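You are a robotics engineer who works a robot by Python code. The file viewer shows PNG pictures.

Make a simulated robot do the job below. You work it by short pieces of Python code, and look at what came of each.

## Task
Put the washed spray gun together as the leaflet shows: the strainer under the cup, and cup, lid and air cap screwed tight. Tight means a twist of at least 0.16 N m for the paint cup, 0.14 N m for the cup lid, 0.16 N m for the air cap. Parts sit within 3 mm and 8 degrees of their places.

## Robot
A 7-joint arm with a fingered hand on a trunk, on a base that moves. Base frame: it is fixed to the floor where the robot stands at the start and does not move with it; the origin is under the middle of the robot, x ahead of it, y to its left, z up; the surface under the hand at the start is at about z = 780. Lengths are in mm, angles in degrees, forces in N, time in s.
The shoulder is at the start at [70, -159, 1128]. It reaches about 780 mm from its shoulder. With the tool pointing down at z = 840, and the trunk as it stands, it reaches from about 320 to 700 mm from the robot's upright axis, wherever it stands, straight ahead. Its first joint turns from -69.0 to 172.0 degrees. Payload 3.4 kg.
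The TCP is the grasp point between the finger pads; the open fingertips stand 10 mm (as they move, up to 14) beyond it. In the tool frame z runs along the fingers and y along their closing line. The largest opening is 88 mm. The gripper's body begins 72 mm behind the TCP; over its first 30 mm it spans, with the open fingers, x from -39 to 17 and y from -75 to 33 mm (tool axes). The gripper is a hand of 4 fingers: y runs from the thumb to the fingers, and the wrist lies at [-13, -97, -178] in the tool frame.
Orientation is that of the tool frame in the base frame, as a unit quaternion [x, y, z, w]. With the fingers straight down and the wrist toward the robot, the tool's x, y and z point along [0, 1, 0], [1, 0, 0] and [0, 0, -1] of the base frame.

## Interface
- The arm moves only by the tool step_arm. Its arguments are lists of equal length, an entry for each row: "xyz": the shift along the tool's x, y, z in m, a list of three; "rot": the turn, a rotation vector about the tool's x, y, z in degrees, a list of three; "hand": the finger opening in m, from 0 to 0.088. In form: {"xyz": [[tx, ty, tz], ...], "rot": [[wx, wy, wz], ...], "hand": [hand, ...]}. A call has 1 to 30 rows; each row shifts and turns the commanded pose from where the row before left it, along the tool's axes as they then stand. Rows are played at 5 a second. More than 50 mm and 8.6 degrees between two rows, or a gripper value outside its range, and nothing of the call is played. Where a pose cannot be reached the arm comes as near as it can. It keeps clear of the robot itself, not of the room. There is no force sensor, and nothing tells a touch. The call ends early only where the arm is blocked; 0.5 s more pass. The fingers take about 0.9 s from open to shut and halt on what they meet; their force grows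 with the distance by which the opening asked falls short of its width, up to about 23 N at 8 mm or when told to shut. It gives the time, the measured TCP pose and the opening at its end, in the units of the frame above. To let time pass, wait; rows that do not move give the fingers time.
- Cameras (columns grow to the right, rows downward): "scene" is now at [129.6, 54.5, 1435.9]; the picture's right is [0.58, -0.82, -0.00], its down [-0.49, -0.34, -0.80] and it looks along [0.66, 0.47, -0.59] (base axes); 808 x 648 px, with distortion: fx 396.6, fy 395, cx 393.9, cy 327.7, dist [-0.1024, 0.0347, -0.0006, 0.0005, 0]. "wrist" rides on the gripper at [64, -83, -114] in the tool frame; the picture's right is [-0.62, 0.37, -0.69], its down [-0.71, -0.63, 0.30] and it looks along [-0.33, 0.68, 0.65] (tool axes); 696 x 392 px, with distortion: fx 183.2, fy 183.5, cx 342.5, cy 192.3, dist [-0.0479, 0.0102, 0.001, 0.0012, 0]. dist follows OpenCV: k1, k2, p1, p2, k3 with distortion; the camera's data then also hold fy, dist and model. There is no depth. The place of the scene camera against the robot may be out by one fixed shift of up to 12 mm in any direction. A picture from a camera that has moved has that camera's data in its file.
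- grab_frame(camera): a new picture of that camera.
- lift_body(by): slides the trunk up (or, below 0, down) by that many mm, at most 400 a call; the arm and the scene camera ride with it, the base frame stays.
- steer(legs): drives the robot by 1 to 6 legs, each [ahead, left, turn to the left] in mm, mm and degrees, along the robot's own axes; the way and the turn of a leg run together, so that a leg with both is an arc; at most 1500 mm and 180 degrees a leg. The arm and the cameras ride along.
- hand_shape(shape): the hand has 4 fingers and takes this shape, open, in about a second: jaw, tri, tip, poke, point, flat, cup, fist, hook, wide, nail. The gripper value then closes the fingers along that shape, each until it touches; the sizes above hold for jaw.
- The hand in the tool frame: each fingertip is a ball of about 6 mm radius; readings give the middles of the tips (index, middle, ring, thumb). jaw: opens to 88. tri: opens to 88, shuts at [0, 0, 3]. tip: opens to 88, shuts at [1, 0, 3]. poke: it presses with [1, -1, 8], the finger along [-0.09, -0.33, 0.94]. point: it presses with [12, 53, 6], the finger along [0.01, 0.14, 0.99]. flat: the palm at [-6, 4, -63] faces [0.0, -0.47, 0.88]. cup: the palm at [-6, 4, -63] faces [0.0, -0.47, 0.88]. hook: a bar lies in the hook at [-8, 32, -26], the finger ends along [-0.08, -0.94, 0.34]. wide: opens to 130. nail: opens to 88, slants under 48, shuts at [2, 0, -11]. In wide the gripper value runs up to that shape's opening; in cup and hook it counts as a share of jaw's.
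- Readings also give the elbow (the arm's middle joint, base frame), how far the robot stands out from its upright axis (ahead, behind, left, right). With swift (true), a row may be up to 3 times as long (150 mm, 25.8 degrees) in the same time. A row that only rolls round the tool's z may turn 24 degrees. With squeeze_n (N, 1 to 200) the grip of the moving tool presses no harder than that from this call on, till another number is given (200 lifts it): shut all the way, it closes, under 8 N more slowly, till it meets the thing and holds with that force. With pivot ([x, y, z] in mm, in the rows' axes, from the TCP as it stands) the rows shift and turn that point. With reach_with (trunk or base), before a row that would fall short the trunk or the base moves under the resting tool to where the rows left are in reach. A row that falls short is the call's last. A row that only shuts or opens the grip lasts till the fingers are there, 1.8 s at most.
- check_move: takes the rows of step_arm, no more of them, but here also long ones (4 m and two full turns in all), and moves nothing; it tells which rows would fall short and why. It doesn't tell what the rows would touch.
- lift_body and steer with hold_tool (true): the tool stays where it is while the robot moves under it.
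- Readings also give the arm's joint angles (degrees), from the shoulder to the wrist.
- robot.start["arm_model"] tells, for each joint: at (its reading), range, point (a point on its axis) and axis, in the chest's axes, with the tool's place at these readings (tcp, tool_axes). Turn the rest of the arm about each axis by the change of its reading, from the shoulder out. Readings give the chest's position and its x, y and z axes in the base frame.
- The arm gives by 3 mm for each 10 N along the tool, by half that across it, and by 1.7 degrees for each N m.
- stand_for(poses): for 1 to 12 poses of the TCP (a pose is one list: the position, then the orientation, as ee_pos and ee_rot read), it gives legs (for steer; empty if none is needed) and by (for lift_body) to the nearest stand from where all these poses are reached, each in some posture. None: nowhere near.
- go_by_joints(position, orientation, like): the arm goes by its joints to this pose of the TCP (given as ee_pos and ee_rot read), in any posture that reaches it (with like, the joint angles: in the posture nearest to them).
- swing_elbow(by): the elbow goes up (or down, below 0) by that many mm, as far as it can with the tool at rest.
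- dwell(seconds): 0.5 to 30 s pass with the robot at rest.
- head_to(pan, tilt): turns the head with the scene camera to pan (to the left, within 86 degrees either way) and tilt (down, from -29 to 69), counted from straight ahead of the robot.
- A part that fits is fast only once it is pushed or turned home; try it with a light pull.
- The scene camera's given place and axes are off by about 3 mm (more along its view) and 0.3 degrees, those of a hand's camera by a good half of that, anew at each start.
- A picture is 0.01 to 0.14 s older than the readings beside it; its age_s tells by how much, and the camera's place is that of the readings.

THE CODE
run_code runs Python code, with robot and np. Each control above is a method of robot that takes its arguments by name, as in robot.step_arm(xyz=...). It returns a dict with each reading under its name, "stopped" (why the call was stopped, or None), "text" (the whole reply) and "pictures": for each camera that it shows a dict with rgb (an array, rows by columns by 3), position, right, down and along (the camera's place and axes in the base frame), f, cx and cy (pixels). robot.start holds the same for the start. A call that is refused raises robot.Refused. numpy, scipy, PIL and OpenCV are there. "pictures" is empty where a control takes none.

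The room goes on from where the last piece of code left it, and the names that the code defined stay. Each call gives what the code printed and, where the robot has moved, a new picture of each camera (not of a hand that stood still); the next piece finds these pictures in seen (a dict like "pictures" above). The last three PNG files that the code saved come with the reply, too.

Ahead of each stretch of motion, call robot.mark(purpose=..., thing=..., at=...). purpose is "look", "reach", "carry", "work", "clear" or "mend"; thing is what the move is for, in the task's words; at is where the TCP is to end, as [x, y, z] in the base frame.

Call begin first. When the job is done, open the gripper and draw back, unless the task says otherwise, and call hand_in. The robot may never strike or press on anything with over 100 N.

Request:
begin()

```text
The code runs in /workdir/runs/start0.
t: 0.0
ee_pos: [528.1, -153.2, 1145.8]
ee_rot: [0.708, 0.707, 0.0, 0.0]
gripper_width: 87.6
shape: jaw
fingertips: [[5.5, 48.9, 2.1], [-9.1, 49.7, 3.0], [-22.6, 50.2, -0.3], [0.4, -50.4, 1.2]]
joint angles: [163.8, 29.6, 25.3, 100.3, -56.4, -47.0, 38.4]
elbow: [167.2, -288.2, 1359.7]
trunk travel left (down, up): [-750.0, 90.0]
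robot x, y, heading: [0.1, 1.5, -0.1]
stands out: [591.0, 225.0, 222.0, 361.0]
chest position: [0.7, -1.0, 1127.2]
chest axes: [[1.0, 0.0, -0.0004], [0.0, 1.0, 0.0011], [0.0004, -0.0011, 1.0]]
head pan, tilt: [35.4, 36.5]
at 0 s; pictures: scene, wrist
```

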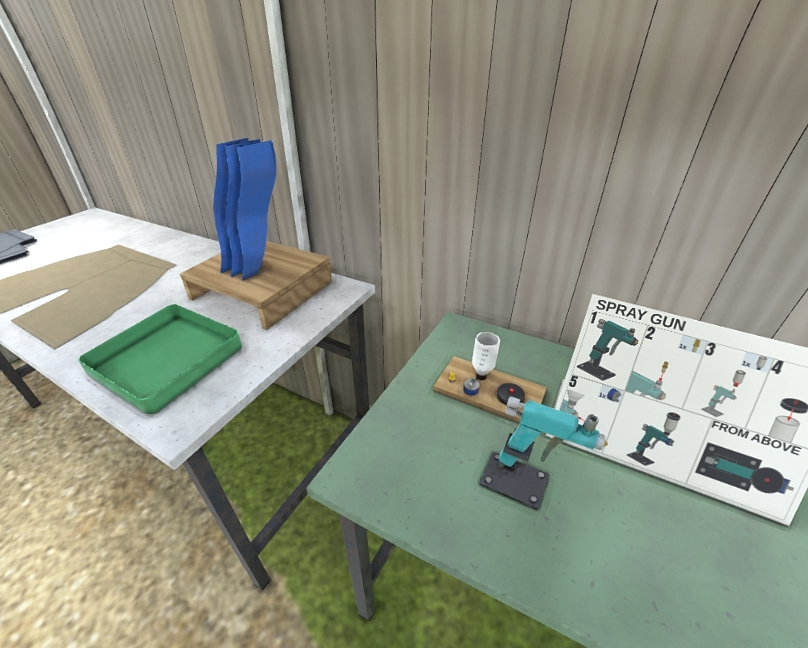

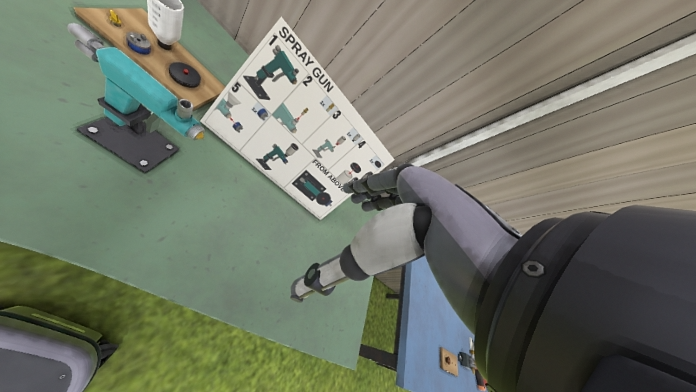

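```python
import cv2, json
from PIL import Image
s=robot.start
for k,v in s.items():
    if k not in('pictures',): print(k, v)
for n,p in s['pictures'].items():
    print(n,{k:v for k,v in p.items() if k!='rgb'})
def crop(p,x0,y0,x1,y1,sc,name):
    im=Image.fromarray(p['rgb']).crop((x0,y0,x1,y1)).resize((int((x1-x0)*sc),int((y1-y0)*sc)),Image.LANCZOS); im.save(name)
crop(s['pictures']['scene'],540,280,808,540,4,'a.png')
crop(s['pictures']['scene'],420,320,630,520,5,'b.png')
```

```text
stopped None
text t: 0.0
ee_pos: [528.1, -153.2, 1145.8]
ee_rot: [0.708, 0.707, 0.0, 0.0]
gripper_width: 87.6
shape: jaw
fingertips: [[5.5, 48.9, 2.1], [-9.1, 49.7, 3.0], [-22.6, 50.2, -0.3], [0.4, -50.4, 1.2]]
joint angles: [163.8, 29.6, 25.3, 100.3, -56.4, -47.0, 38.4]
elbow: [167.2, -288.2, 1359.7]
trunk travel left (down, up): [-750.0, 90.0]
robot x, y, heading: [0.1, 1.5, -0.1]
stands out: [591.0, 225.0, 222.0, 361.0]
chest position: [0.7, -1.0, 1127.2]
chest axes: [[1.0, 0.0, -0.0004], [0.0, 1.0, 0.0011], [0.0004, -0.0011, 1.0]]
head pan, tilt: [35.4, 36.5]
t 0.0
ee_pos [528.1, -153.2, 1145.8]
ee_rot [0.708, 0.707, 0.0, 0.0]
gripper_width 87.6
shape jaw
fingertips [[5.5, 48.9, 2.1], [-9.1, 49.7, 3.0], [-22.6, 50.2, -0.3], [0.4, -50.4, 1.2]]
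joint angles [163.8, 29.6, 25.3, 100.3, -56.4, -47.0, 38.4]
elbow [167.2, -288.2, 1359.7]
trunk travel left (down, up) [-750.0, 90.0]
robot x, y, heading [0.1, 1.5, -0.1]
stands out [591.0, 225.0, 222.0, 361.0]
chest position [0.7, -1.0, 1127.2]
chest axes [[1.0, 0.0, -0.0004], [0.0, 1.0, 0.0011], [0.0004, -0.0011, 1.0]]
head pan, tilt [35.4, 36.5]
arm_model {'at': [163.76, 29.56, 25.27, 100.31, -56.42, -46.99, 38.39], 'range': [[-66.0, 170.0], [-23.0, 147.0], [-147.0, 147.0], [2.0, 144.0], [-164.0, 164.0], [-115.0, 115.0], [-172.0, 172.0]], 'point': [[69.5, -90.9, 0.4], [69.5, -157.5, 0.5], [89.9, -198.9, 70.6], [164.0, -284.7, 232.8], [256.8, -254.2, 237.4], [429.4, -164.1, 197.7], [462.6, -164.2, 153.8]], 'axis': [[0.0, -1.0, 0.0011], [0.9602, -0.0003, -0.2793], [0.243, -0.4925, 0.8357], [-0.2853, 0.7872, 0.5468], [0.8687, 0.4534, -0.1996], [0.4952, -0.7837, 0.375], [0.6025, -0.0011, -0.7981]], 'slides': [False, False, False, False, False, False, False], 'tcp': [526.5, -151.7, 19.9], 'tool_axes': [[0.0005, 1.0, -0.0011], [1.0, -0.0005, 0.0008], [0.0008, -0.0011, -1.0]]}
scene {'position': array([ 129.6,   54.5, 1435.9]), 'right': array([ 0.579 , -0.8153, -0.0011]), 'down': array([-0.4851, -0.3433, -0.8043]), 'along': array([ 0.6554,  0.4662, -0.5943]), 'f': 396.6, 'cx': 393.9, 'cy': 327.7, 'fy': 395.0, 'dist': array([-0.1024,  0.0347, -0.0006,  0.0005,  0.    ]), 'model': 'radial', 'age_s': 0.037}
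wrist {'position': array([ 444.2,  -89.3, 1261.1]), 'right': array([ 0.3698, -0.6207,  0.6913]), 'down': array([-0.6304, -0.7142, -0.3042]), 'along': array([ 0.6826, -0.3234, -0.6554]), 'f': 183.2, 'cx': 342.5, 'cy': 192.3, 'fy': 183.5, 'dist': array([-0.0479,  0.0102,  0.001 ,  0.0012,  0.    ]), 'model': 'radial', 'age_s': 0.025}
at 0 s; pictures: a.png, b.png
```

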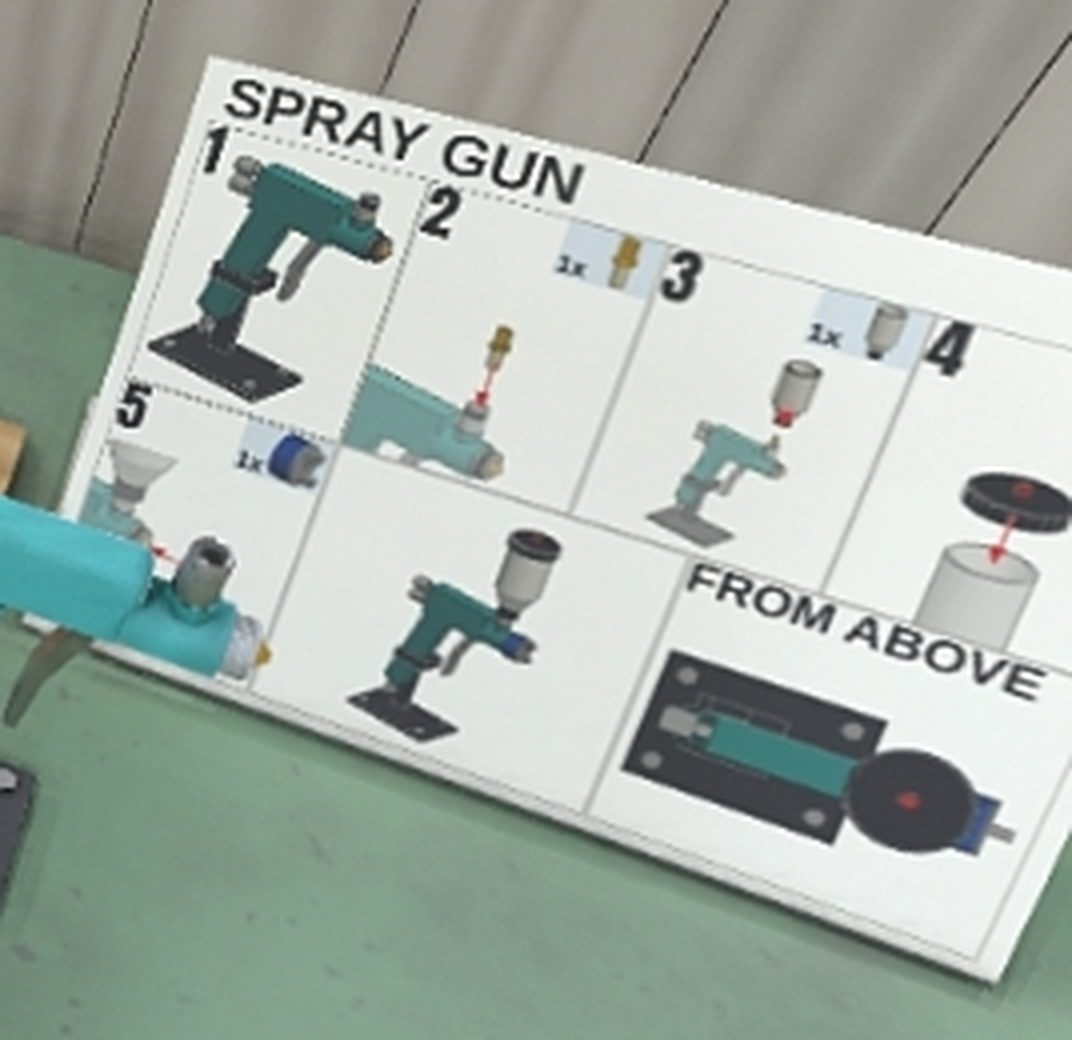

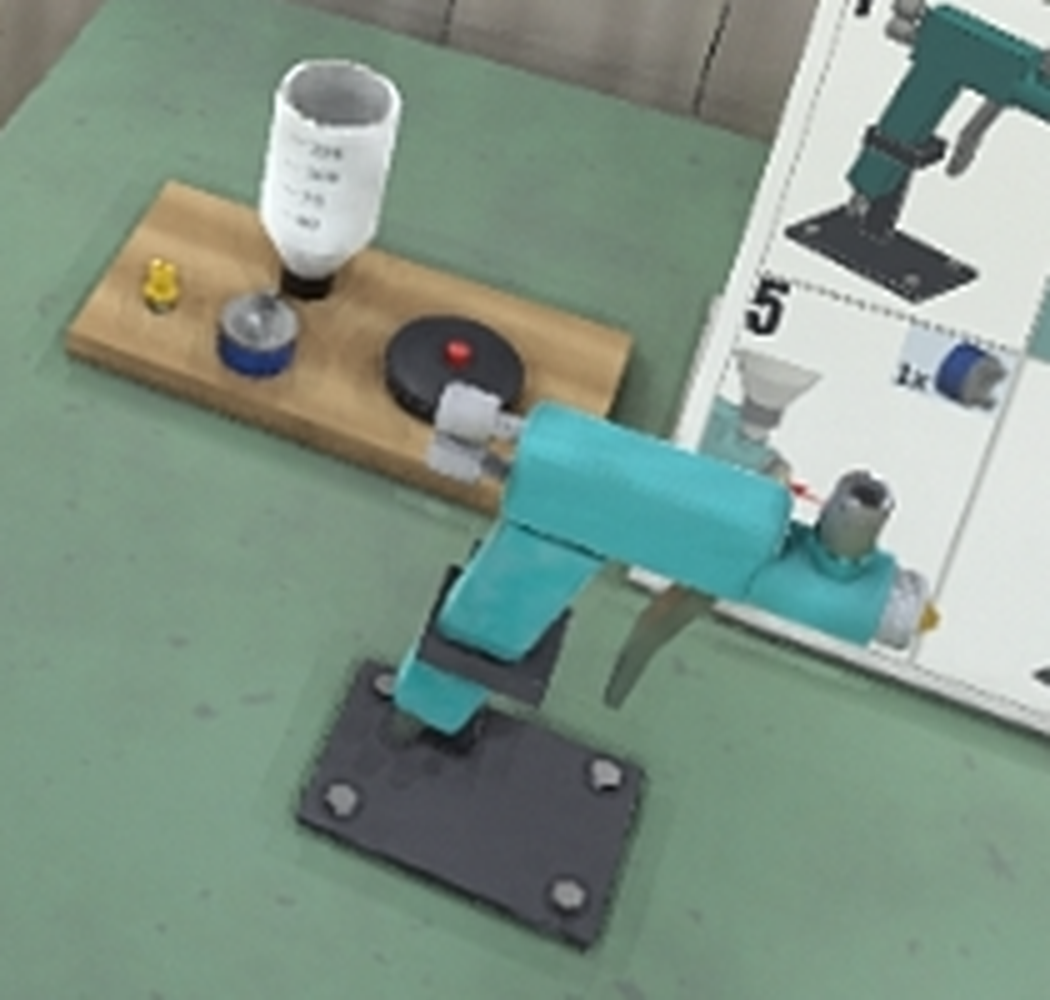

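```python
from scipy.spatial.transform import Rotation as Rot
np.set_printoptions(precision=2,suppress=True,linewidth=150)
def K(p): return np.array([[p['f'],0,p['cx']],[0,p.get('fy',p['f']),p['cy']],[0,0,1.]])
def Rc(p):
    M=np.array([p['right'],p['down'],p['along']],float).T
    u,_,vt=np.linalg.svd(M); return u@vt
def ray(p,u,v):
    x=cv2.undistortPointsIter(np.array([[[u,v]]],float),K(p),np.array(p['dist'],float),None,None,(3,100,1e-9))[0,0]
    d=Rc(p)@np.array([x[0],x[1],1.]); return np.array(p['position'],float),d/np.linalg.norm(d)
def onz(p,u,v,z):
    o,d=ray(p,u,v); return o+d*(z-o[2])/d[2]
def proj(p,X):
    X=np.atleast_2d(np.array(X,float)); c=(X-np.array(p['position']))@Rc(p)
    return cv2.projectPoints(c,np.zeros(3),np.zeros(3),K(p),np.array(p['dist'],float))[0][:,0]
def tri(obs):
    A=np.zeros((3,3));b=np.zeros(3)
    for p,u,v in obs:
        o,d=ray(p,u,v);M=np.eye(3)-np.outer(d,d);A+=M;b+=M@o
    X=np.linalg.solve(A,b)
    return X,[proj(p,X)[0]-[u,v] for p,u,v in obs]
def crop(p,x0,y0,x1,y1,sc,name,pts=None,grid=True,lines=None):
    from PIL import ImageDraw
    im=Image.fromarray(p['rgb']).crop((x0,y0,x1,y1)).resize((int((x1-x0)*sc),int((y1-y0)*sc)),Image.BICUBIC)
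    d=ImageDraw.Draw(im)
    st=10 if (x1-x0)<=160 else 20
    if grid:
        for x in range((x0//st+1)*st,x1,st):
            X=(x-x0+.5)*sc; d.line([X,0,X,8],fill=(255,0,0)); d.text((X+2,8),str(x),fill=(255,0,0))
        for y in range((y0//st+1)*st,y1,st):
            Y=(y-y0+.5)*sc; d.line([0,Y,8,Y],fill=(255,0,0)); d.text((10,Y-5),str(y),fill=(255,0,0))
    if pts is not None:
        for q in proj(p,pts):
            X=(q[0]-x0+.5)*sc;Y=(q[1]-y0+.5)*sc; d.ellipse([X-1.5,Y-1.5,X+1.5,Y+1.5],fill=(255,0,255))
    if lines is not None:
        for L in lines:
            q=proj(p,L); d.line([((a-x0+.5)*sc,(b-y0+.5)*sc) for a,b in q],fill=(255,0,255))
    im.save(name)
S0=s['pictures']['scene'];W0=s['pictures']['wrist']
crop(W0,60,0,230,180,6,'a.png')
robot.mark(purpose='look',thing='spray gun, parts and leaflet',at=s['ee_pos'])
r=robot.head_to(pan=8,tilt=47)
print(r['text'])
S1=robot.grab_frame(camera='scene')['pictures']['scene']
print({k:v for k,v in S1.items() if k!='rgb'})
```

```text
t: 1.3
ee_pos: [528.0, -153.0, 1145.5]
ee_rot: [0.708, 0.707, 0.0, 0.0]
gripper_width: 87.6
shape: jaw
fingertips: [[5.5, 48.9, 2.1], [-9.1, 49.7, 3.0], [-22.6, 50.2, -0.3], [0.4, -50.4, 1.2]]
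joint angles: [163.8, 29.6, 25.3, 100.4, -56.4, -46.9, 38.4]
elbow: [167.2, -288.2, 1359.7]
trunk travel left (down, up): [-750.0, 90.0]
robot x, y, heading: [0.1, 1.5, -0.1]
stands out: [591.0, 225.0, 222.0, 361.0]
chest position: [0.7, -1.1, 1127.2]
chest axes: [[1.0, 0.0, -0.0004], [0.0, 1.0, 0.0011], [0.0004, -0.0011, 1.0]]
head pan, tilt: [8.0, 47.0]
{'position': array([ 137.7,   10.6, 1418.9]), 'right': array([ 0.14, -0.99, -0.  ]), 'down': array([-0.72, -0.1 , -0.68]), 'along': array([ 0.68,  0.1 , -0.73]), 'f': 396.6, 'cx': 393.9, 'cy': 327.7, 'fy': 395.0, 'dist': array([-0.1 ,  0.03, -0.  ,  0.  ,  0.  ]), 'model': 'radial', 'age_s': 0.027}
at 1 s; pictures: scene, wrist, a.png
```

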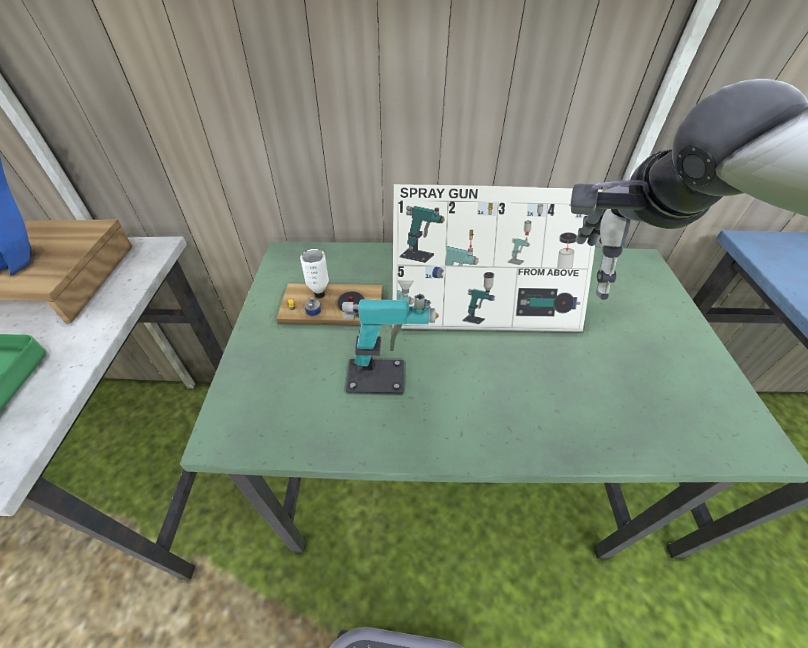

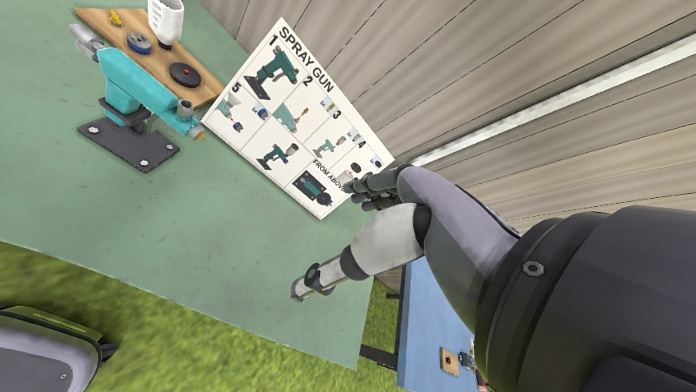

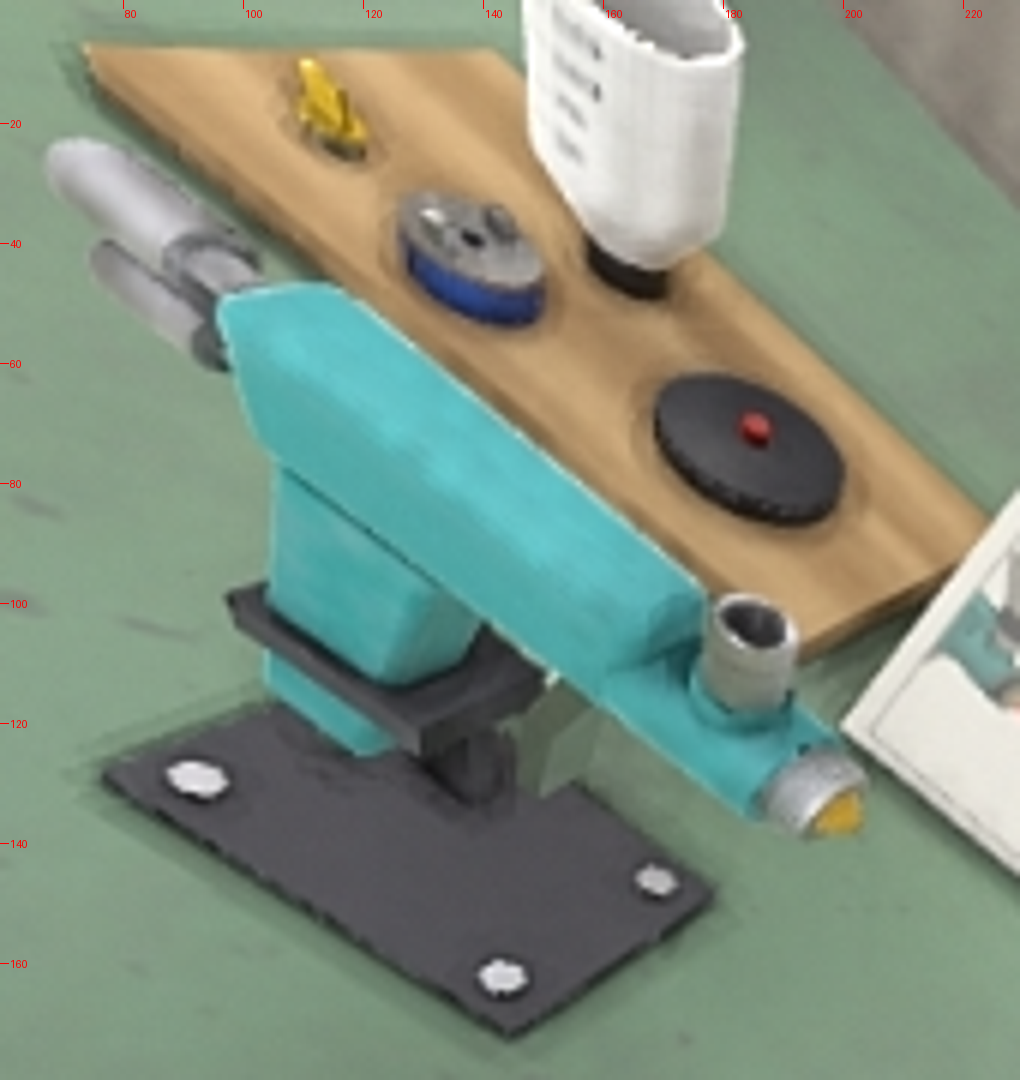

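```python
W1=seen['wrist']
crop(S1,270,240,390,335,9,'a.png')
crop(S1,335,280,450,400,9,'b.png')
crop(S1,388,180,600,340,6,'c.png',grid=False)
```

```text
at 1 s; pictures: a.png, b.png, c.png
```

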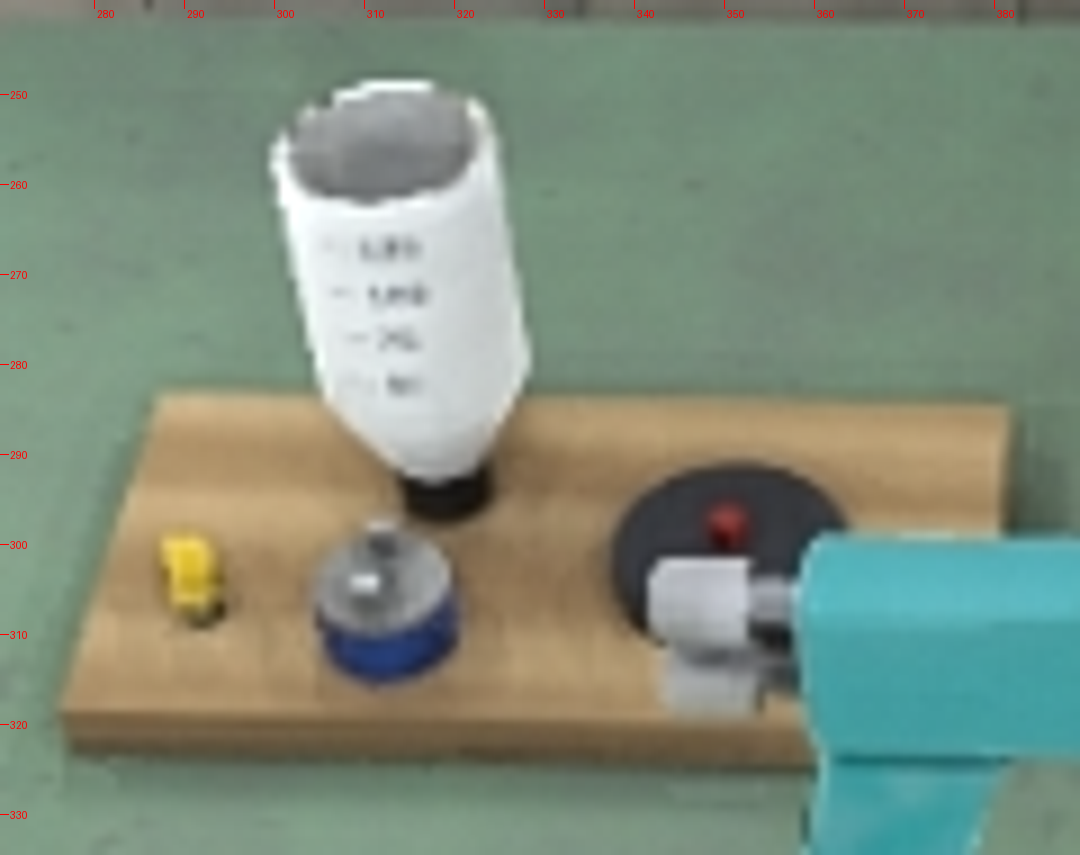

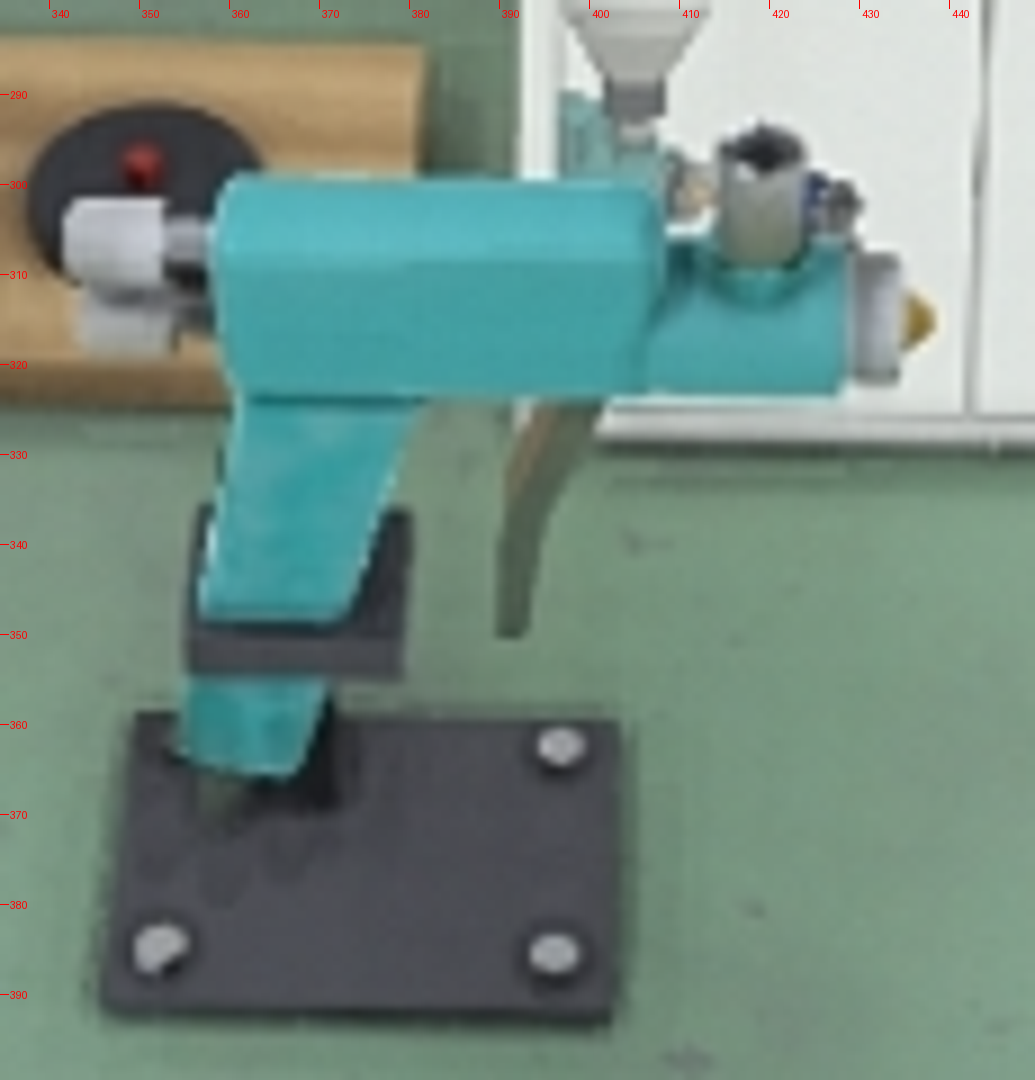

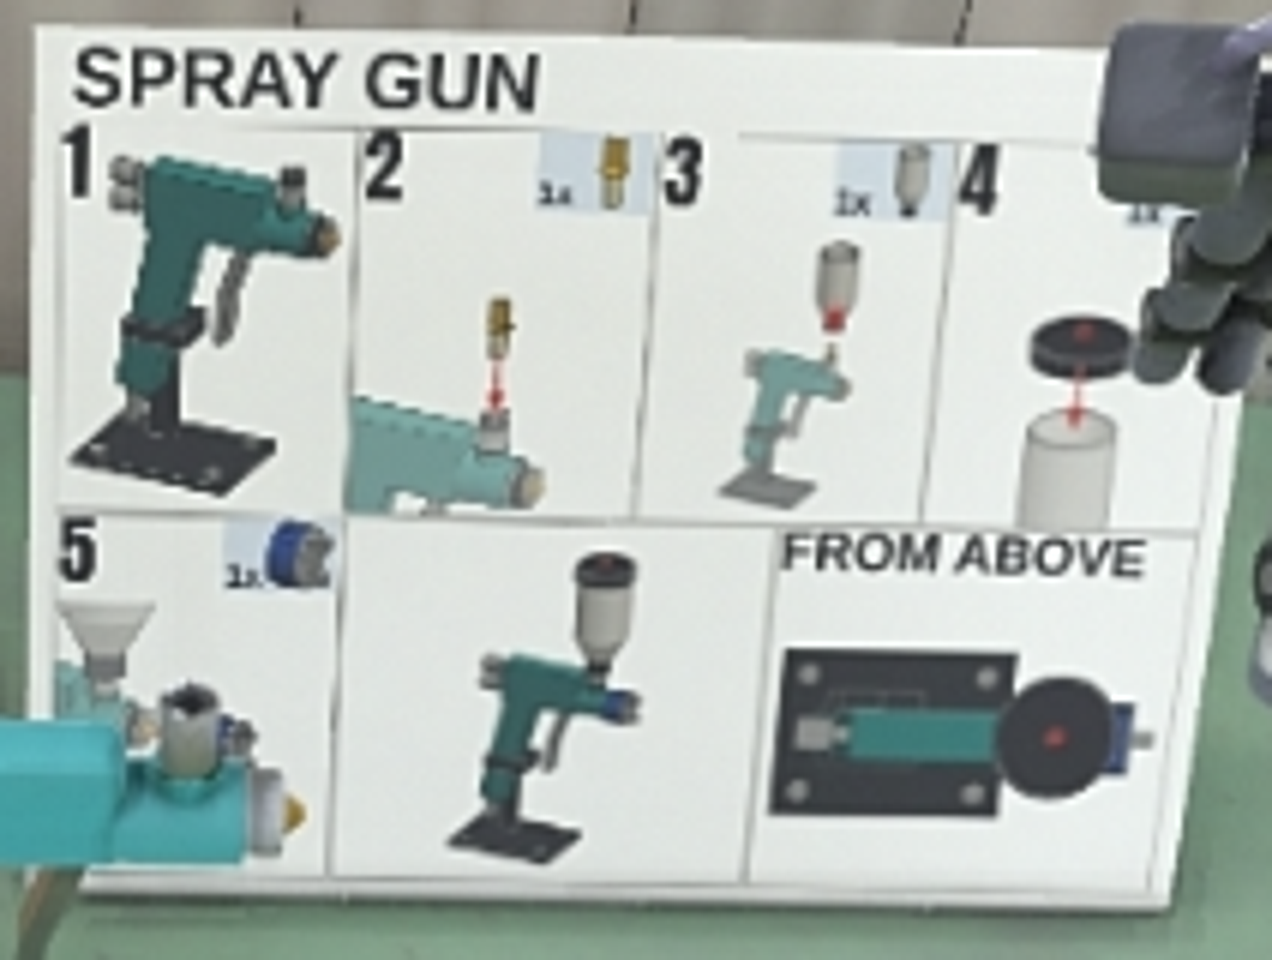

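```python
P={'lidknob':((350.3,297.6),(185.5,70.7)),'strtop':((290.3,300.3),(111.2,10.8)),'captop':((311.9,303.7),(138.3,39)),
'inlet':((419.2,296.2),(184.8,103.2)),'nozzle':((438.4,315.1),(202,137.5)),'b1':((352.4,384.7),(92.3,129.2)),'b2':((395.9,385.4),(143.3,162.2)),'b3':((396.8,362.4),(169,146.2)),
'board':((276.4,318.4),(73.7,7.3)),'cupbase':((318.6,294),(164,45)),'leafTL':((393.5,184),(281,17)),'leafBR':((583,331),(321,219))}
for k,(a,b) in P.items():
    X,e=tri([(S1,*a),(W0,*b)]); print(k,X,e)
for q in [(181,465),(269,242),(658,249)]: print(onz(S1,*q,780))
print(S1['position'],S1['right'].tolist(),S1['down'].tolist())
```

```text
lidknob [746.75 192.94 845.75] [array([-0.75, -1.83]), array([-0.41,  1.96])]
strtop [715.52 315.89 851.09] [array([-0.64, -1.78]), array([-0.25,  2.41])]
captop [718.45 270.2  844.01] [array([-0.68, -1.72]), array([-0.31,  2.11])]
inlet [ 586.97   37.86 1014.37] [array([-1.54, -2.77]), array([-0.39,  4.02])]
nozzle [590.86   6.72 974.23] [array([-2.1 , -2.75]), array([0.04, 3.92])]
b1 [550.17 150.95 809.94] [array([-1.8 , -2.34]), array([0.55, 3.42])]
b2 [560.1   71.08 809.52] [array([-2.16, -2.29]), array([0.57, 3.2 ])]
b3 [611.98  76.09 812.78] [array([-1.89, -2.27]), array([0.27, 2.91])]
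board [684.78 342.58 823.06] [array([-0.68, -1.67]), array([0.05, 2.54])]
cupbase [769.21 271.89 825.1 ] [array([-0.48, -1.3 ]), array([-0.3 ,  1.44])]
leafTL [ 828.58  109.   1067.31] [array([ 0.02, -0.23]), array([-0.16,  0.18])]
leafBR [ 794.03 -325.37  761.35] [array([-4.06, -0.29]), array([1.7 , 1.83])]
[356.63 411.19 780.  ]
[1006.87  488.8   780.  ]
[1136.49 -608.65  780.  ]
[ 137.7   10.6 1418.9] [0.1393, -0.9902, -0.0012] [-0.7243, -0.1011, -0.682]
at 1 s; pictures: none, as the robot has not moved
```

```python
def TR(r):
    return np.array(r['ee_pos'],float),Rot.from_quat(r['ee_rot']).as_matrix()
p0,R0=TR(r)
tips=np.array(r['fingertips'])@R0.T+p0
crop(S1,560,170,660,310,7,'a.png',pts=tips)
crop(W1,270,140,430,320,6,'b.png',pts=tips)
print(proj(S1,tips),proj(W1,tips))
AM=s['arm_model']
JA=np.array(AM['at']);JR=np.array(AM['range']);JP=np.array(AM['point']);JX=np.array(AM['axis']);JX/=np.linalg.norm(JX,axis=1)[:,None]
T0p=np.array(AM['tcp']);T0R=np.array(AM['tool_axes']).T
def rotm(a,t):
    c,sn=np.cos(t),np.sin(t);x,y,z=a
    Kx=np.array([[0,-z,y],[z,0,-x],[-y,x,0]]);return np.eye(3)+sn*Kx+(1-c)*Kx@Kx
def fk(q):
    R=np.eye(3);t=np.zeros(3);ps=[];ax=[]
    for i in range(7):
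        ps.append(R@JP[i]+t);ax.append(R@JX[i])
        Ri=rotm(JX[i],np.radians(q[i]-JA[i]))
        t=R@(JP[i]-Ri@JP[i])+t;R=R@Ri
    return R@T0p+t,R@T0R,np.array(ps),np.array(ax)
print(fk(JA)[:2]);print(fk(np.zeros(7)))
for z in (200,300,400): print(onz(S1,395,630,z),onz(S1,340,635,z),onz(S1,455,642,z))
```

```text
[[568.9  236.4 ]
 [580.24 237.78]
 [591.85 236.4 ]
 [589.23 288.21]] [[346.67 186.07]
 [354.87 195.99]
 [364.9  203.79]
 [299.08 282.39]]
(array([ 526.5, -151.7,   19.9]), array([[ 0.,  1.,  0.],
       [ 1., -0., -0.],
       [-0.,  0., -1.]]))
(array([  40.01, -145.78, -771.95]), array([[-0. ,  0.8, -0.6],
       [ 1. , -0. , -0. ],
       [-0. , -0.6, -0.8]]), array([[  69.5 ,  -90.9 ,    0.4 ],
       [  69.51, -157.5 ,    0.45],
       [  69.52, -157.67,  -83.48],
       [  40.97, -157.89, -279.3 ],
       [  69.57, -157.95, -372.82],
       [  69.6 , -158.16, -571.53],
       [  69.63, -158.28, -626.57]]), array([[ 0., -1.,  0.],
       [-1.,  0., -0.],
       [ 0., -0., -1.],
       [ 0.,  1., -0.],
       [ 0., -0., -1.],
       [-0., -1.,  0.],
       [ 0., -0., -1.]]))
[223.15  21.61 200.  ] [192.39 157.1  200.  ] [ 217.93 -130.15  200.  ]
[216.14  20.71 300.  ] [187.9  145.08 300.  ] [ 211.35 -118.61  300.  ]
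[209.13  19.81 400.  ] [183.41 133.06 400.  ] [ 204.77 -107.06  400.  ]
at 1 s; pictures: a.png, b.png
```

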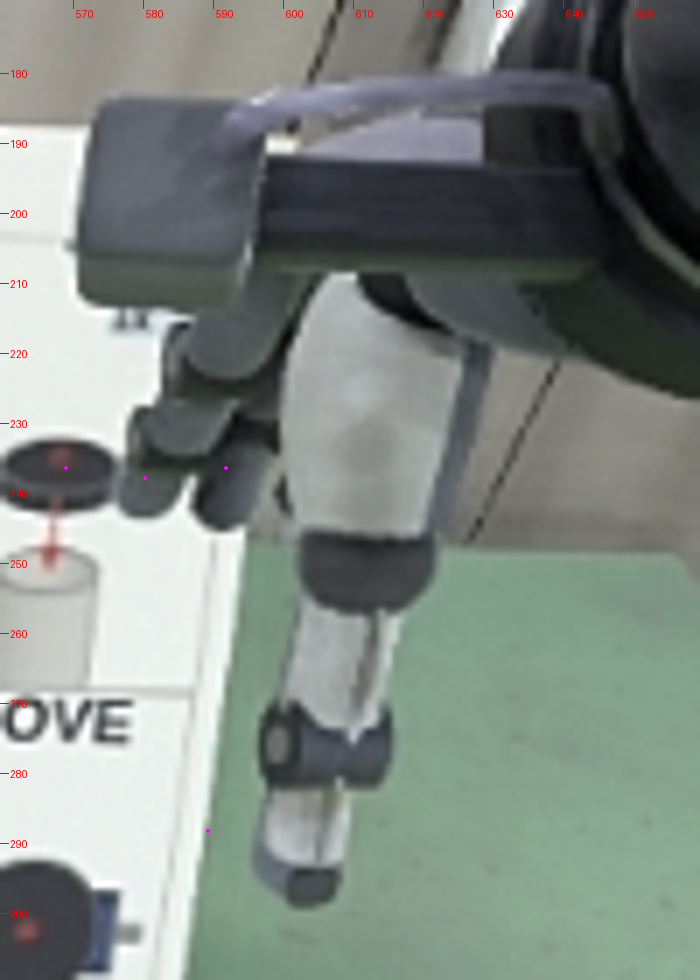

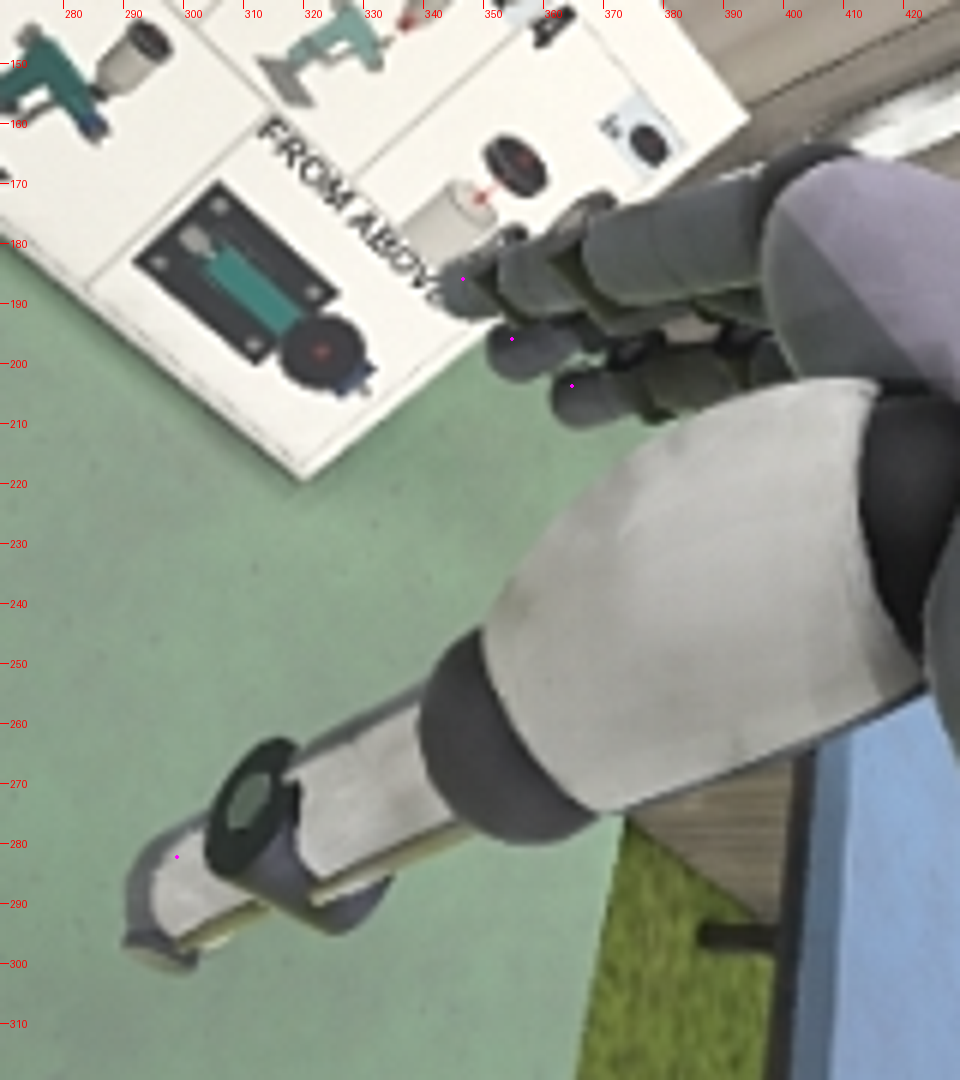

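```python
from scipy.optimize import least_squares
def corr(p,dpos=np.zeros(3),dcam=np.zeros(3),drot=np.zeros(3)):
    q=dict(p);R=Rc(p);q['position']=np.array(p['position'])+dpos+R@dcam
    R2=R@Rot.from_rotvec(np.radians(drot)).as_matrix();q['right'],q['down'],q['along']=R2.T
    return q
names=[k for k in P if k not in('leafTL','leafBR')]
tipobs=[(581,239),(591,240)]
def res(x):
    a=corr(S1,x[:3],drot=x[3:6]);b=corr(W0,dcam=x[6:9],drot=x[9:12]);o=[]
    for i,k in enumerate(names):
        X=x[12+3*i:15+3*i];o+=list((proj(a,X)[0]-P[k][0])/.5)+list((proj(b,X)[0]-P[k][1])/.5)
    o+=list((proj(a,tips[0])[0]-(580.5,239))/1.5)+list((proj(a,tips[1])[0]-(591,240))/1.5)+list((proj(a,tips[3])[0]-(602,290))/2.5)
    o+=list(x[:3]/8)+list(x[3:6]/.3)+list(x[6:9]/1.7)+list(x[9:12]/.17)
    return o
x0=np.r_[np.zeros(12),np.concatenate([tri([(S1,*P[k][0]),(W0,*P[k][1])])[0] for k in names])]
sol=least_squares(res,x0);print(sol.cost,sol.x[:12])
for i,k in enumerate(names):print(k,sol.x[12+3*i:15+3*i])
S1c=corr(S1,sol.x[:3],drot=sol.x[3:6])
for q in [(181,465),(269,242),(658,249),(600,478),(392,329),(583,331)]: print(onz(S1c,*q,780))
```

```text
2.073818990377994 [ 2.34 12.02  0.29  0.01 -0.13 -0.03 -0.2   0.32  0.1   0.   -0.    0.  ]
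lidknob [766.2  210.97 824.72]
strtop [729.92 336.14 834.66]
captop [733.94 289.55 826.12]
inlet [ 599.27   49.35 1000.33]
nozzle [602.51  16.32 959.65]
b1 [556.65 163.2  796.75]
b2 [566.98  81.19 796.27]
b3 [621.76  87.09 796.86]
board [696.9  362.42 807.22]
cupbase [788.48 292.51 804.52]
[358.45 424.97 780.  ]
[1009.52  504.05  780.  ]
[1139.28 -593.35  780.  ]
[ 436.16 -281.53  780.  ]
[725.72 112.01 780.  ]
[ 778.65 -310.85  780.  ]
at 1 s; pictures: none, as the robot has not moved
```

```python
for z in (900,910,920,930): print(onz(S1c,312,255.5,z), np.linalg.norm(onz(S1c,299.5,256,z)-onz(S1c,324.3,255,z)))
def Rdown(yaw):
    c,sn=np.cos(np.radians(yaw)),np.sin(np.radians(yaw))
    return np.array([[-sn,c,0],[c,sn,0],[0,0,-1.]]).T
GA=np.radians(7.2)
ZC=np.array([-np.sin(GA),np.cos(GA),0])  # tool z for the air cap
def Rcap(roll):
    z=ZC;y=np.array([0,0,-1.]);x=np.cross(y,z)   # roll 0: thumb/wrist up
    return np.array([x,y,z]).T@rotm([0,0,1],np.radians(roll))
def ik(p,R,q0,it=60,marg=3):
    q=np.array(q0,float)
    for _ in range(it):
        t,Rr,ps,ax=fk(q)
        e=np.r_[(p-t)/200,Rot.from_matrix(R@Rr.T).as_rotvec()]
        if np.linalg.norm(e)<2e-3: return q,True
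        J=np.vstack([np.cross(ax,t-ps).T/200,ax.T])
        for k in range(3):
            dq=J.T@np.linalg.solve(J@J.T+1e-3*np.eye(6),e)
            bad=((q<=JR[:,0]+marg+1e-6)&(dq<0))|((q>=JR[:,1]-marg-1e-6)&(dq>0))
            if not bad.any():break
            J=J.copy();J[:,bad]=0
        dq=np.degrees(dq);dq*=min(1,20/max(np.abs(dq).max(),1e-9))
        q=np.clip(q+dq,JR[:,0]+marg,JR[:,1]-marg)
    return q,False
def toch(p,R,st):
    Rb=rotm([0,0,1],np.radians(st[2]));return Rb.T@(np.array(p,float)-[st[0],st[1],1127.2+st[3]]),Rb.T@R
def span(p,Rf,a0,st,q0=JA):
    q,ok=ik(*toch(p,Rf(a0),st),q0,it=150)
    if not ok:return None
    out=[]
    for sg in(-1,1):
        a=a0;qq=q
        while abs(a-a0)<200:
            q2,ok=ik(*toch(p,Rf(a+sg*10),st),qq,it=25)
            if not ok or np.abs(q2-qq).max()>35:break
            a+=sg*10;qq=q2
        out.append(a)
    return out
import time;t0=time.time()
for st in [(140,150,35,0),(140,150,35,80),(150,120,45,0),(150,200,25,0),(160,100,35,0),(160,60,45,0),(160,150,50,50),(140,220,10,0)]:
    print(st,'str',span((730,336,828),Rdown,40,st),'cup',span((788,292,895),Rdown,30,st),'lid',span((766,211,812),Rdown,30,st),'inl',span((600,49,1010),Rdown,30,st),'scr',span((600,49,1100),Rdown,30,st),'cap',[span((603,20,960),Rcap,a,st) for a in (0,-60,60)])
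print(time.time()-t0, Rcap(60))
```

```text
[808.52 299.73 900.  ] 54.250381421437375
[795.64 294.4  910.  ] 53.2054772013801
[782.77 289.06 920.  ] 52.160572981322744
[769.89 283.72 930.  ] 51.115668761265475
(140, 150, 35, 0) str [-80, 130] cup [-80, 110] lid [-110, 130] inl [30, 150] scr [-10, 120] cap [[-190, 60], [-190, 70], [-140, 70]]
(140, 150, 35, 80) str [10, 110] cup [-70, 100] lid [-90, 110] inl [30, 230] scr [30, 150] cap [[-170, 70], [-170, 70], [-140, 70]]
(150, 120, 45, 0) str [-90, 140] cup [-90, 120] lid [-120, 150] inl None scr [0, 140] cap [[-200, 80], [-200, 80], None]
(150, 200, 25, 0) str [20, 130] cup [-80, 110] lid [-110, 120] inl [20, 220] scr [-10, 150] cap [[-180, 60], [-180, 60], [-140, 60]]
(160, 100, 35, 0) str [-70, 130] cup [-70, 110] lid [-100, 130] inl None scr [0, 220] cap [[-200, 100], [-210, 100], [-140, 100]]
(160, 60, 45, 0) str [-70, 130] cup [-70, 120] lid [-100, 140] inl None scr None cap [[-200, 120], [-240, 110], None]
(160, 150, 50, 50) str [-120, 160] cup [-110, 140] lid [-140, 160] inl None scr [30, 200] cap [[-170, 70], [-170, 70], None]
(140, 220, 10, 0) str [40, 100] cup [-50, 80] lid [-80, 90] inl [-170, 210] scr [-170, 180] cap [[-120, 50], [-120, -20], None]
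8.017569780349731 [[ 0.5  -0.86 -0.13]
 [ 0.06 -0.11  0.99]
 [-0.87 -0.5   0.  ]]
at 1 s; pictures: none, as the robot has not moved
```

```python
CUR={'p':np.array(r['ee_pos'],float),'R':Rot.from_quat(r['ee_rot']).as_matrix()}
def rows_long(poses,p=None,R=None,hand=0.05):
    p=CUR['p'] if p is None else p;R=CUR['R'] if R is None else R
    xyz=[];rot=[]
    for pp,RR in poses:
        xyz.append((R.T@(np.array(pp,float)-p)/1000).tolist());rot.append(np.degrees(Rot.from_matrix(R.T@RR).as_rotvec()).tolist());p=np.array(pp,float);R=RR
    return dict(xyz=xyz,rot=rot,hand=[hand]*len(xyz))
def emu(poses,st,cur=(0.1,1.5,-0.1,0)):
    out=[]
    for p,R in poses:
        a,b=toch(p,R,st);Rb=rotm([0,0,1],np.radians(cur[2]));out.append((Rb@a+[cur[0],cur[1],1127.2+cur[3]],Rb@b))
    return robot.check_move(**rows_long(out))
st=(140,200,20,0)
c=emu([((600,49,1100),Rdown(y)) for y in range(20,200,15)],st);print(c)
c=emu([((600,49,1100),Rdown(y)) for y in range(20,-200,-15)],st);print(c['text'])
c=emu([((730,336,1100),Rdown(50)),((730,336,828),Rdown(50)),((730,336,1040),Rdown(50)),((600,49,1040),Rdown(50)),((600,49,1010),Rdown(50))],st);print(c['text'])
```

```text
{'stopped': None, 'text': 'every row is in reach\nfingertips at the last pose, as now bent (base frame): [[331.0, -291.0, 1099.0], [333.0, -277.0, 1098.0], [337.0, -263.0, 1101.0], [428.0, -312.0, 1100.0]]', 'every row is in reach': '', 'fingertips at the last pose, as now bent (base frame)': [[331.0, -291.0, 1099.0], [333.0, -277.0, 1098.0], [337.0, -263.0, 1101.0], [428.0, -312.0, 1100.0]], 'pictures': {}}
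every row is in reach
fingertips at the last pose, as now bent (base frame): [[334.0, -278.0, 1099.0], [341.0, -266.0, 1098.0], [348.0, -254.0, 1101.0], [423.0, -324.0, 1100.0]]
every row is in reach
fingertips at the last pose, as now bent (base frame): [[419.0, -270.0, 1009.0], [427.0, -281.0, 1008.0], [434.0, -293.0, 1011.0], [336.0, -323.0, 1010.0]]
at 1 s; pictures: scene, wrist
```

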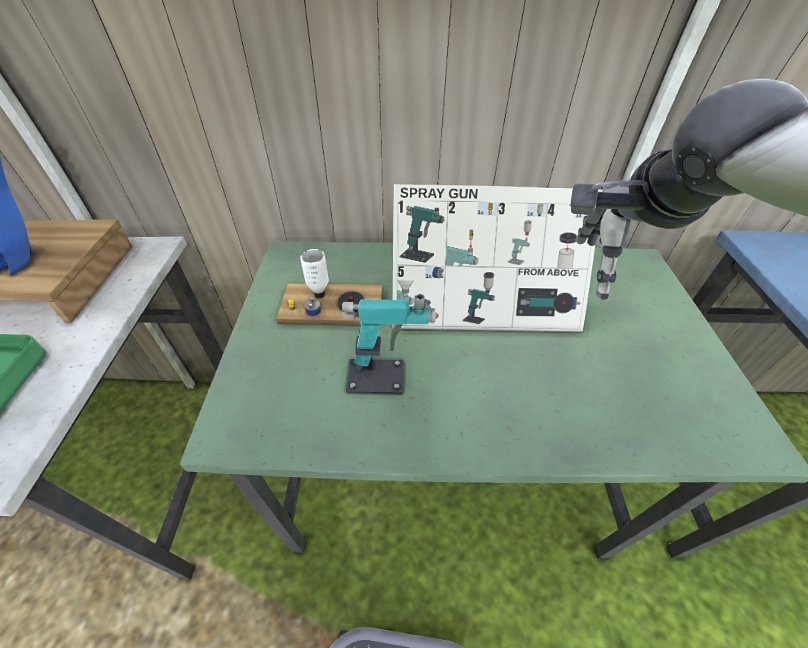

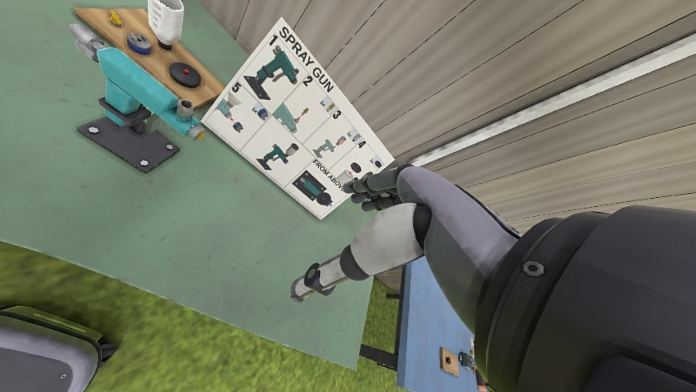

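```python
for st in [(140,200,20,0),(140,170,22,0)]:
    print(st)
    c=emu([((788,292,1100),Rdown(50)),((788,292,890),Rdown(50)),((788,292,1160),Rdown(50)),((600,49,1160),Rdown(120))],st);print(c['text'][:400])
    for sg in(-1,1):
        c=emu([((640,-100,1050),Rcap(-30)),((603,20,960),Rcap(-30))]+[((603,20,960),Rcap(-30+sg*15*i)) for i in range(1,13)],st);print(sg,c['text'][:400])
print(onz(S1c,298,550,0),onz(S1c,188,577,0),onz(S1c,602,556,0))
```

```text
(140, 200, 20, 0)
every row is in reach
fingertips at the last pose, as now bent (base frame): [[366.0, -251.0, 1159.0], [379.0, -248.0, 1158.0], [393.0, -245.0, 1161.0], [388.0, -348.0, 1160.0]]
-1 would fall short: row 12, 13, 14 (row 12: joint 1 at its end (1 is at the shoulder); short by 1.0 mm and 14.0 degrees; the last pose is in reach with the trunk moved by -100.0 mm; with reach_with the robot looks for a place from which the rows are in reach)
fingertips at the last pose, as now bent (base frame): [[345.0, -318.0, 1001.0], [356.0, -320.0, 1009.0], [367.0, -326.0, 1016.0], [397.0, -33
1 would fall short: row 9, 10, 11, 12, 13, 14 (row 9: joint 6 at its end (1 is at the shoulder); short by 0.0 mm and 5.0 degrees; the last pose is in reach with the trunk moved by -100.0 mm; with reach_with the robot looks for a place from which the rows are in reach)
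fingertips at the last pose, as now bent (base frame): [[345.0, -318.0, 1001.0], [356.0, -320.0, 1009.0], [367.0, -326.0, 1016.0], [3
(140, 170, 22, 0)
every row is in reach
fingertips at the last pose, as now bent (base frame): [[368.0, -236.0, 1159.0], [382.0, -233.0, 1158.0], [396.0, -231.0, 1161.0], [387.0, -333.0, 1160.0]]
-1 would fall short: row 12, 13, 14 (row 12: joint 1 at its end (1 is at the shoulder); short by 1.0 mm and 6.0 degrees; the last pose is in reach with the trunk moved by -50.0 mm; with reach_with the robot looks for a place from which the rows are in reach)
fingertips at the last pose, as now bent (base frame): [[344.0, -302.0, 1001.0], [356.0, -304.0, 1009.0], [367.0, -310.0, 1016.0], [396.0, -317.
1 would fall short: row 10, 11, 12, 13, 14 (row 10: joint 6 at its end (1 is at the shoulder); short by 0.0 mm and 12.0 degrees; the last pose is in reach with the trunk moved by -50.0 mm; with reach_with the robot looks for a place from which the rows are in reach)
fingertips at the last pose, as now bent (base frame): [[344.0, -302.0, 1001.0], [356.0, -304.0, 1009.0], [367.0, -310.0, 1016.0], [396
[411.95 383.89   0.  ] [272.84 711.48   0.  ] [ 523.69 -610.21    0.  ]
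at 1 s; pictures: scene, wrist
```

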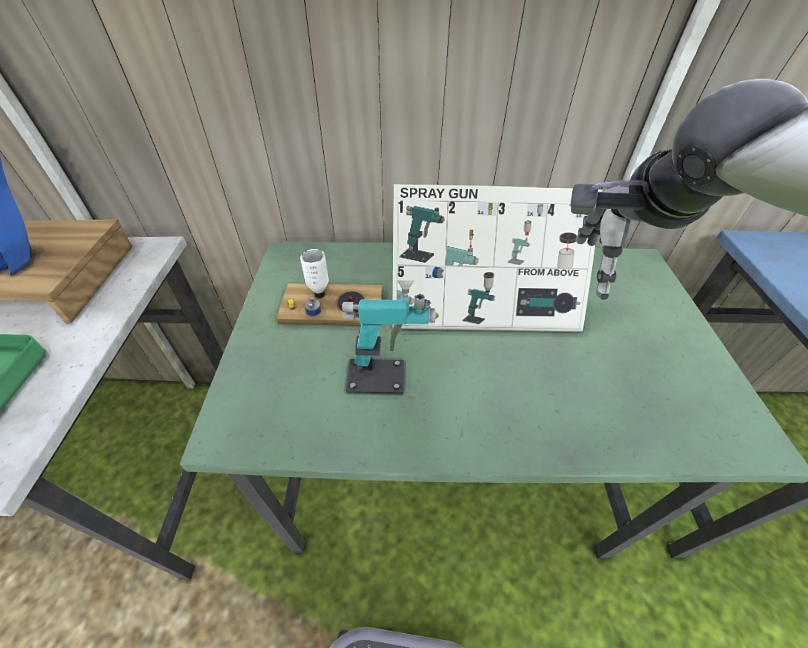

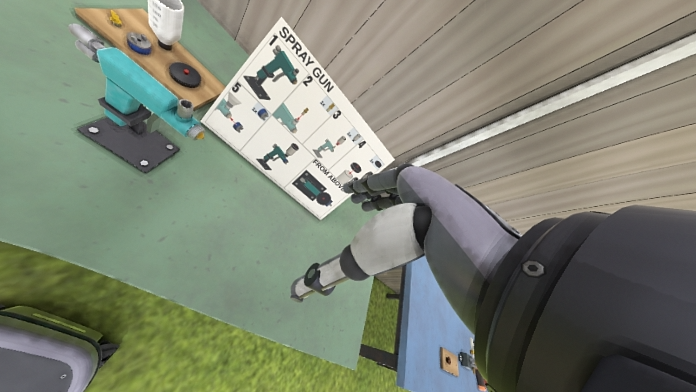

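```python
robot.mark(purpose='reach',thing='strainer',at=[688,221,1145])
r=robot.steer(legs=[[168,145,21]]);print(r['text'])
r=robot.head_to(pan=-19,tilt=46);print(r['text'])
S2=robot.grab_frame(camera='scene')['pictures']['scene'];W2=robot.grab_frame(camera='wrist')['pictures']['wrist']
print(S2['position'],W2['position'])
```

```text
t: 3.6
ee_pos: [687.5, 220.4, 1145.9]
ee_rot: [0.564, 0.826, 0.0, -0.001]
gripper_width: 87.8
shape: jaw
fingertips: [[5.5, 48.9, 2.1], [-9.1, 49.7, 3.0], [-22.6, 50.2, -0.3], [0.4, -50.4, 1.2]]
joint angles: [163.7, 29.6, 25.3, 100.3, -56.3, -47.0, 38.3]
elbow: [398.4, -34.0, 1359.1]
trunk travel left (down, up): [-750.0, 90.0]
robot x, y, heading: [138.5, 170.4, 21.3]
stands out: [591.0, 258.0, 264.0, 362.0]
chest position: [140.5, 170.6, 1128.1]
chest axes: [[0.9308, 0.3655, -0.0002], [-0.3655, 0.9308, 0.0014], [0.0007, -0.0013, 1.0]]
head pan, tilt: [8.0, 47.0]
t: 4.9
ee_pos: [687.7, 220.8, 1145.9]
ee_rot: [0.564, 0.826, 0.0, -0.001]
gripper_width: 87.8
shape: jaw
fingertips: [[5.5, 48.9, 2.1], [-9.1, 49.7, 3.0], [-22.6, 50.2, -0.3], [0.4, -50.4, 1.2]]
joint angles: [163.7, 29.6, 25.3, 100.3, -56.3, -47.0, 38.3]
elbow: [398.4, -34.0, 1359.1]
trunk travel left (down, up): [-750.0, 90.0]
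robot x, y, heading: [138.5, 170.5, 21.3]
stands out: [591.0, 258.0, 264.0, 361.0]
chest position: [140.7, 171.0, 1128.1]
chest axes: [[0.9308, 0.3655, -0.0004], [-0.3655, 0.9308, 0.0011], [0.0008, -0.0009, 1.0]]
head pan, tilt: [-18.9, 46.0]
[ 276.9  193.  1420.3] [ 586.2  250.6 1260.9]
at 5 s; pictures: scene, wrist
```

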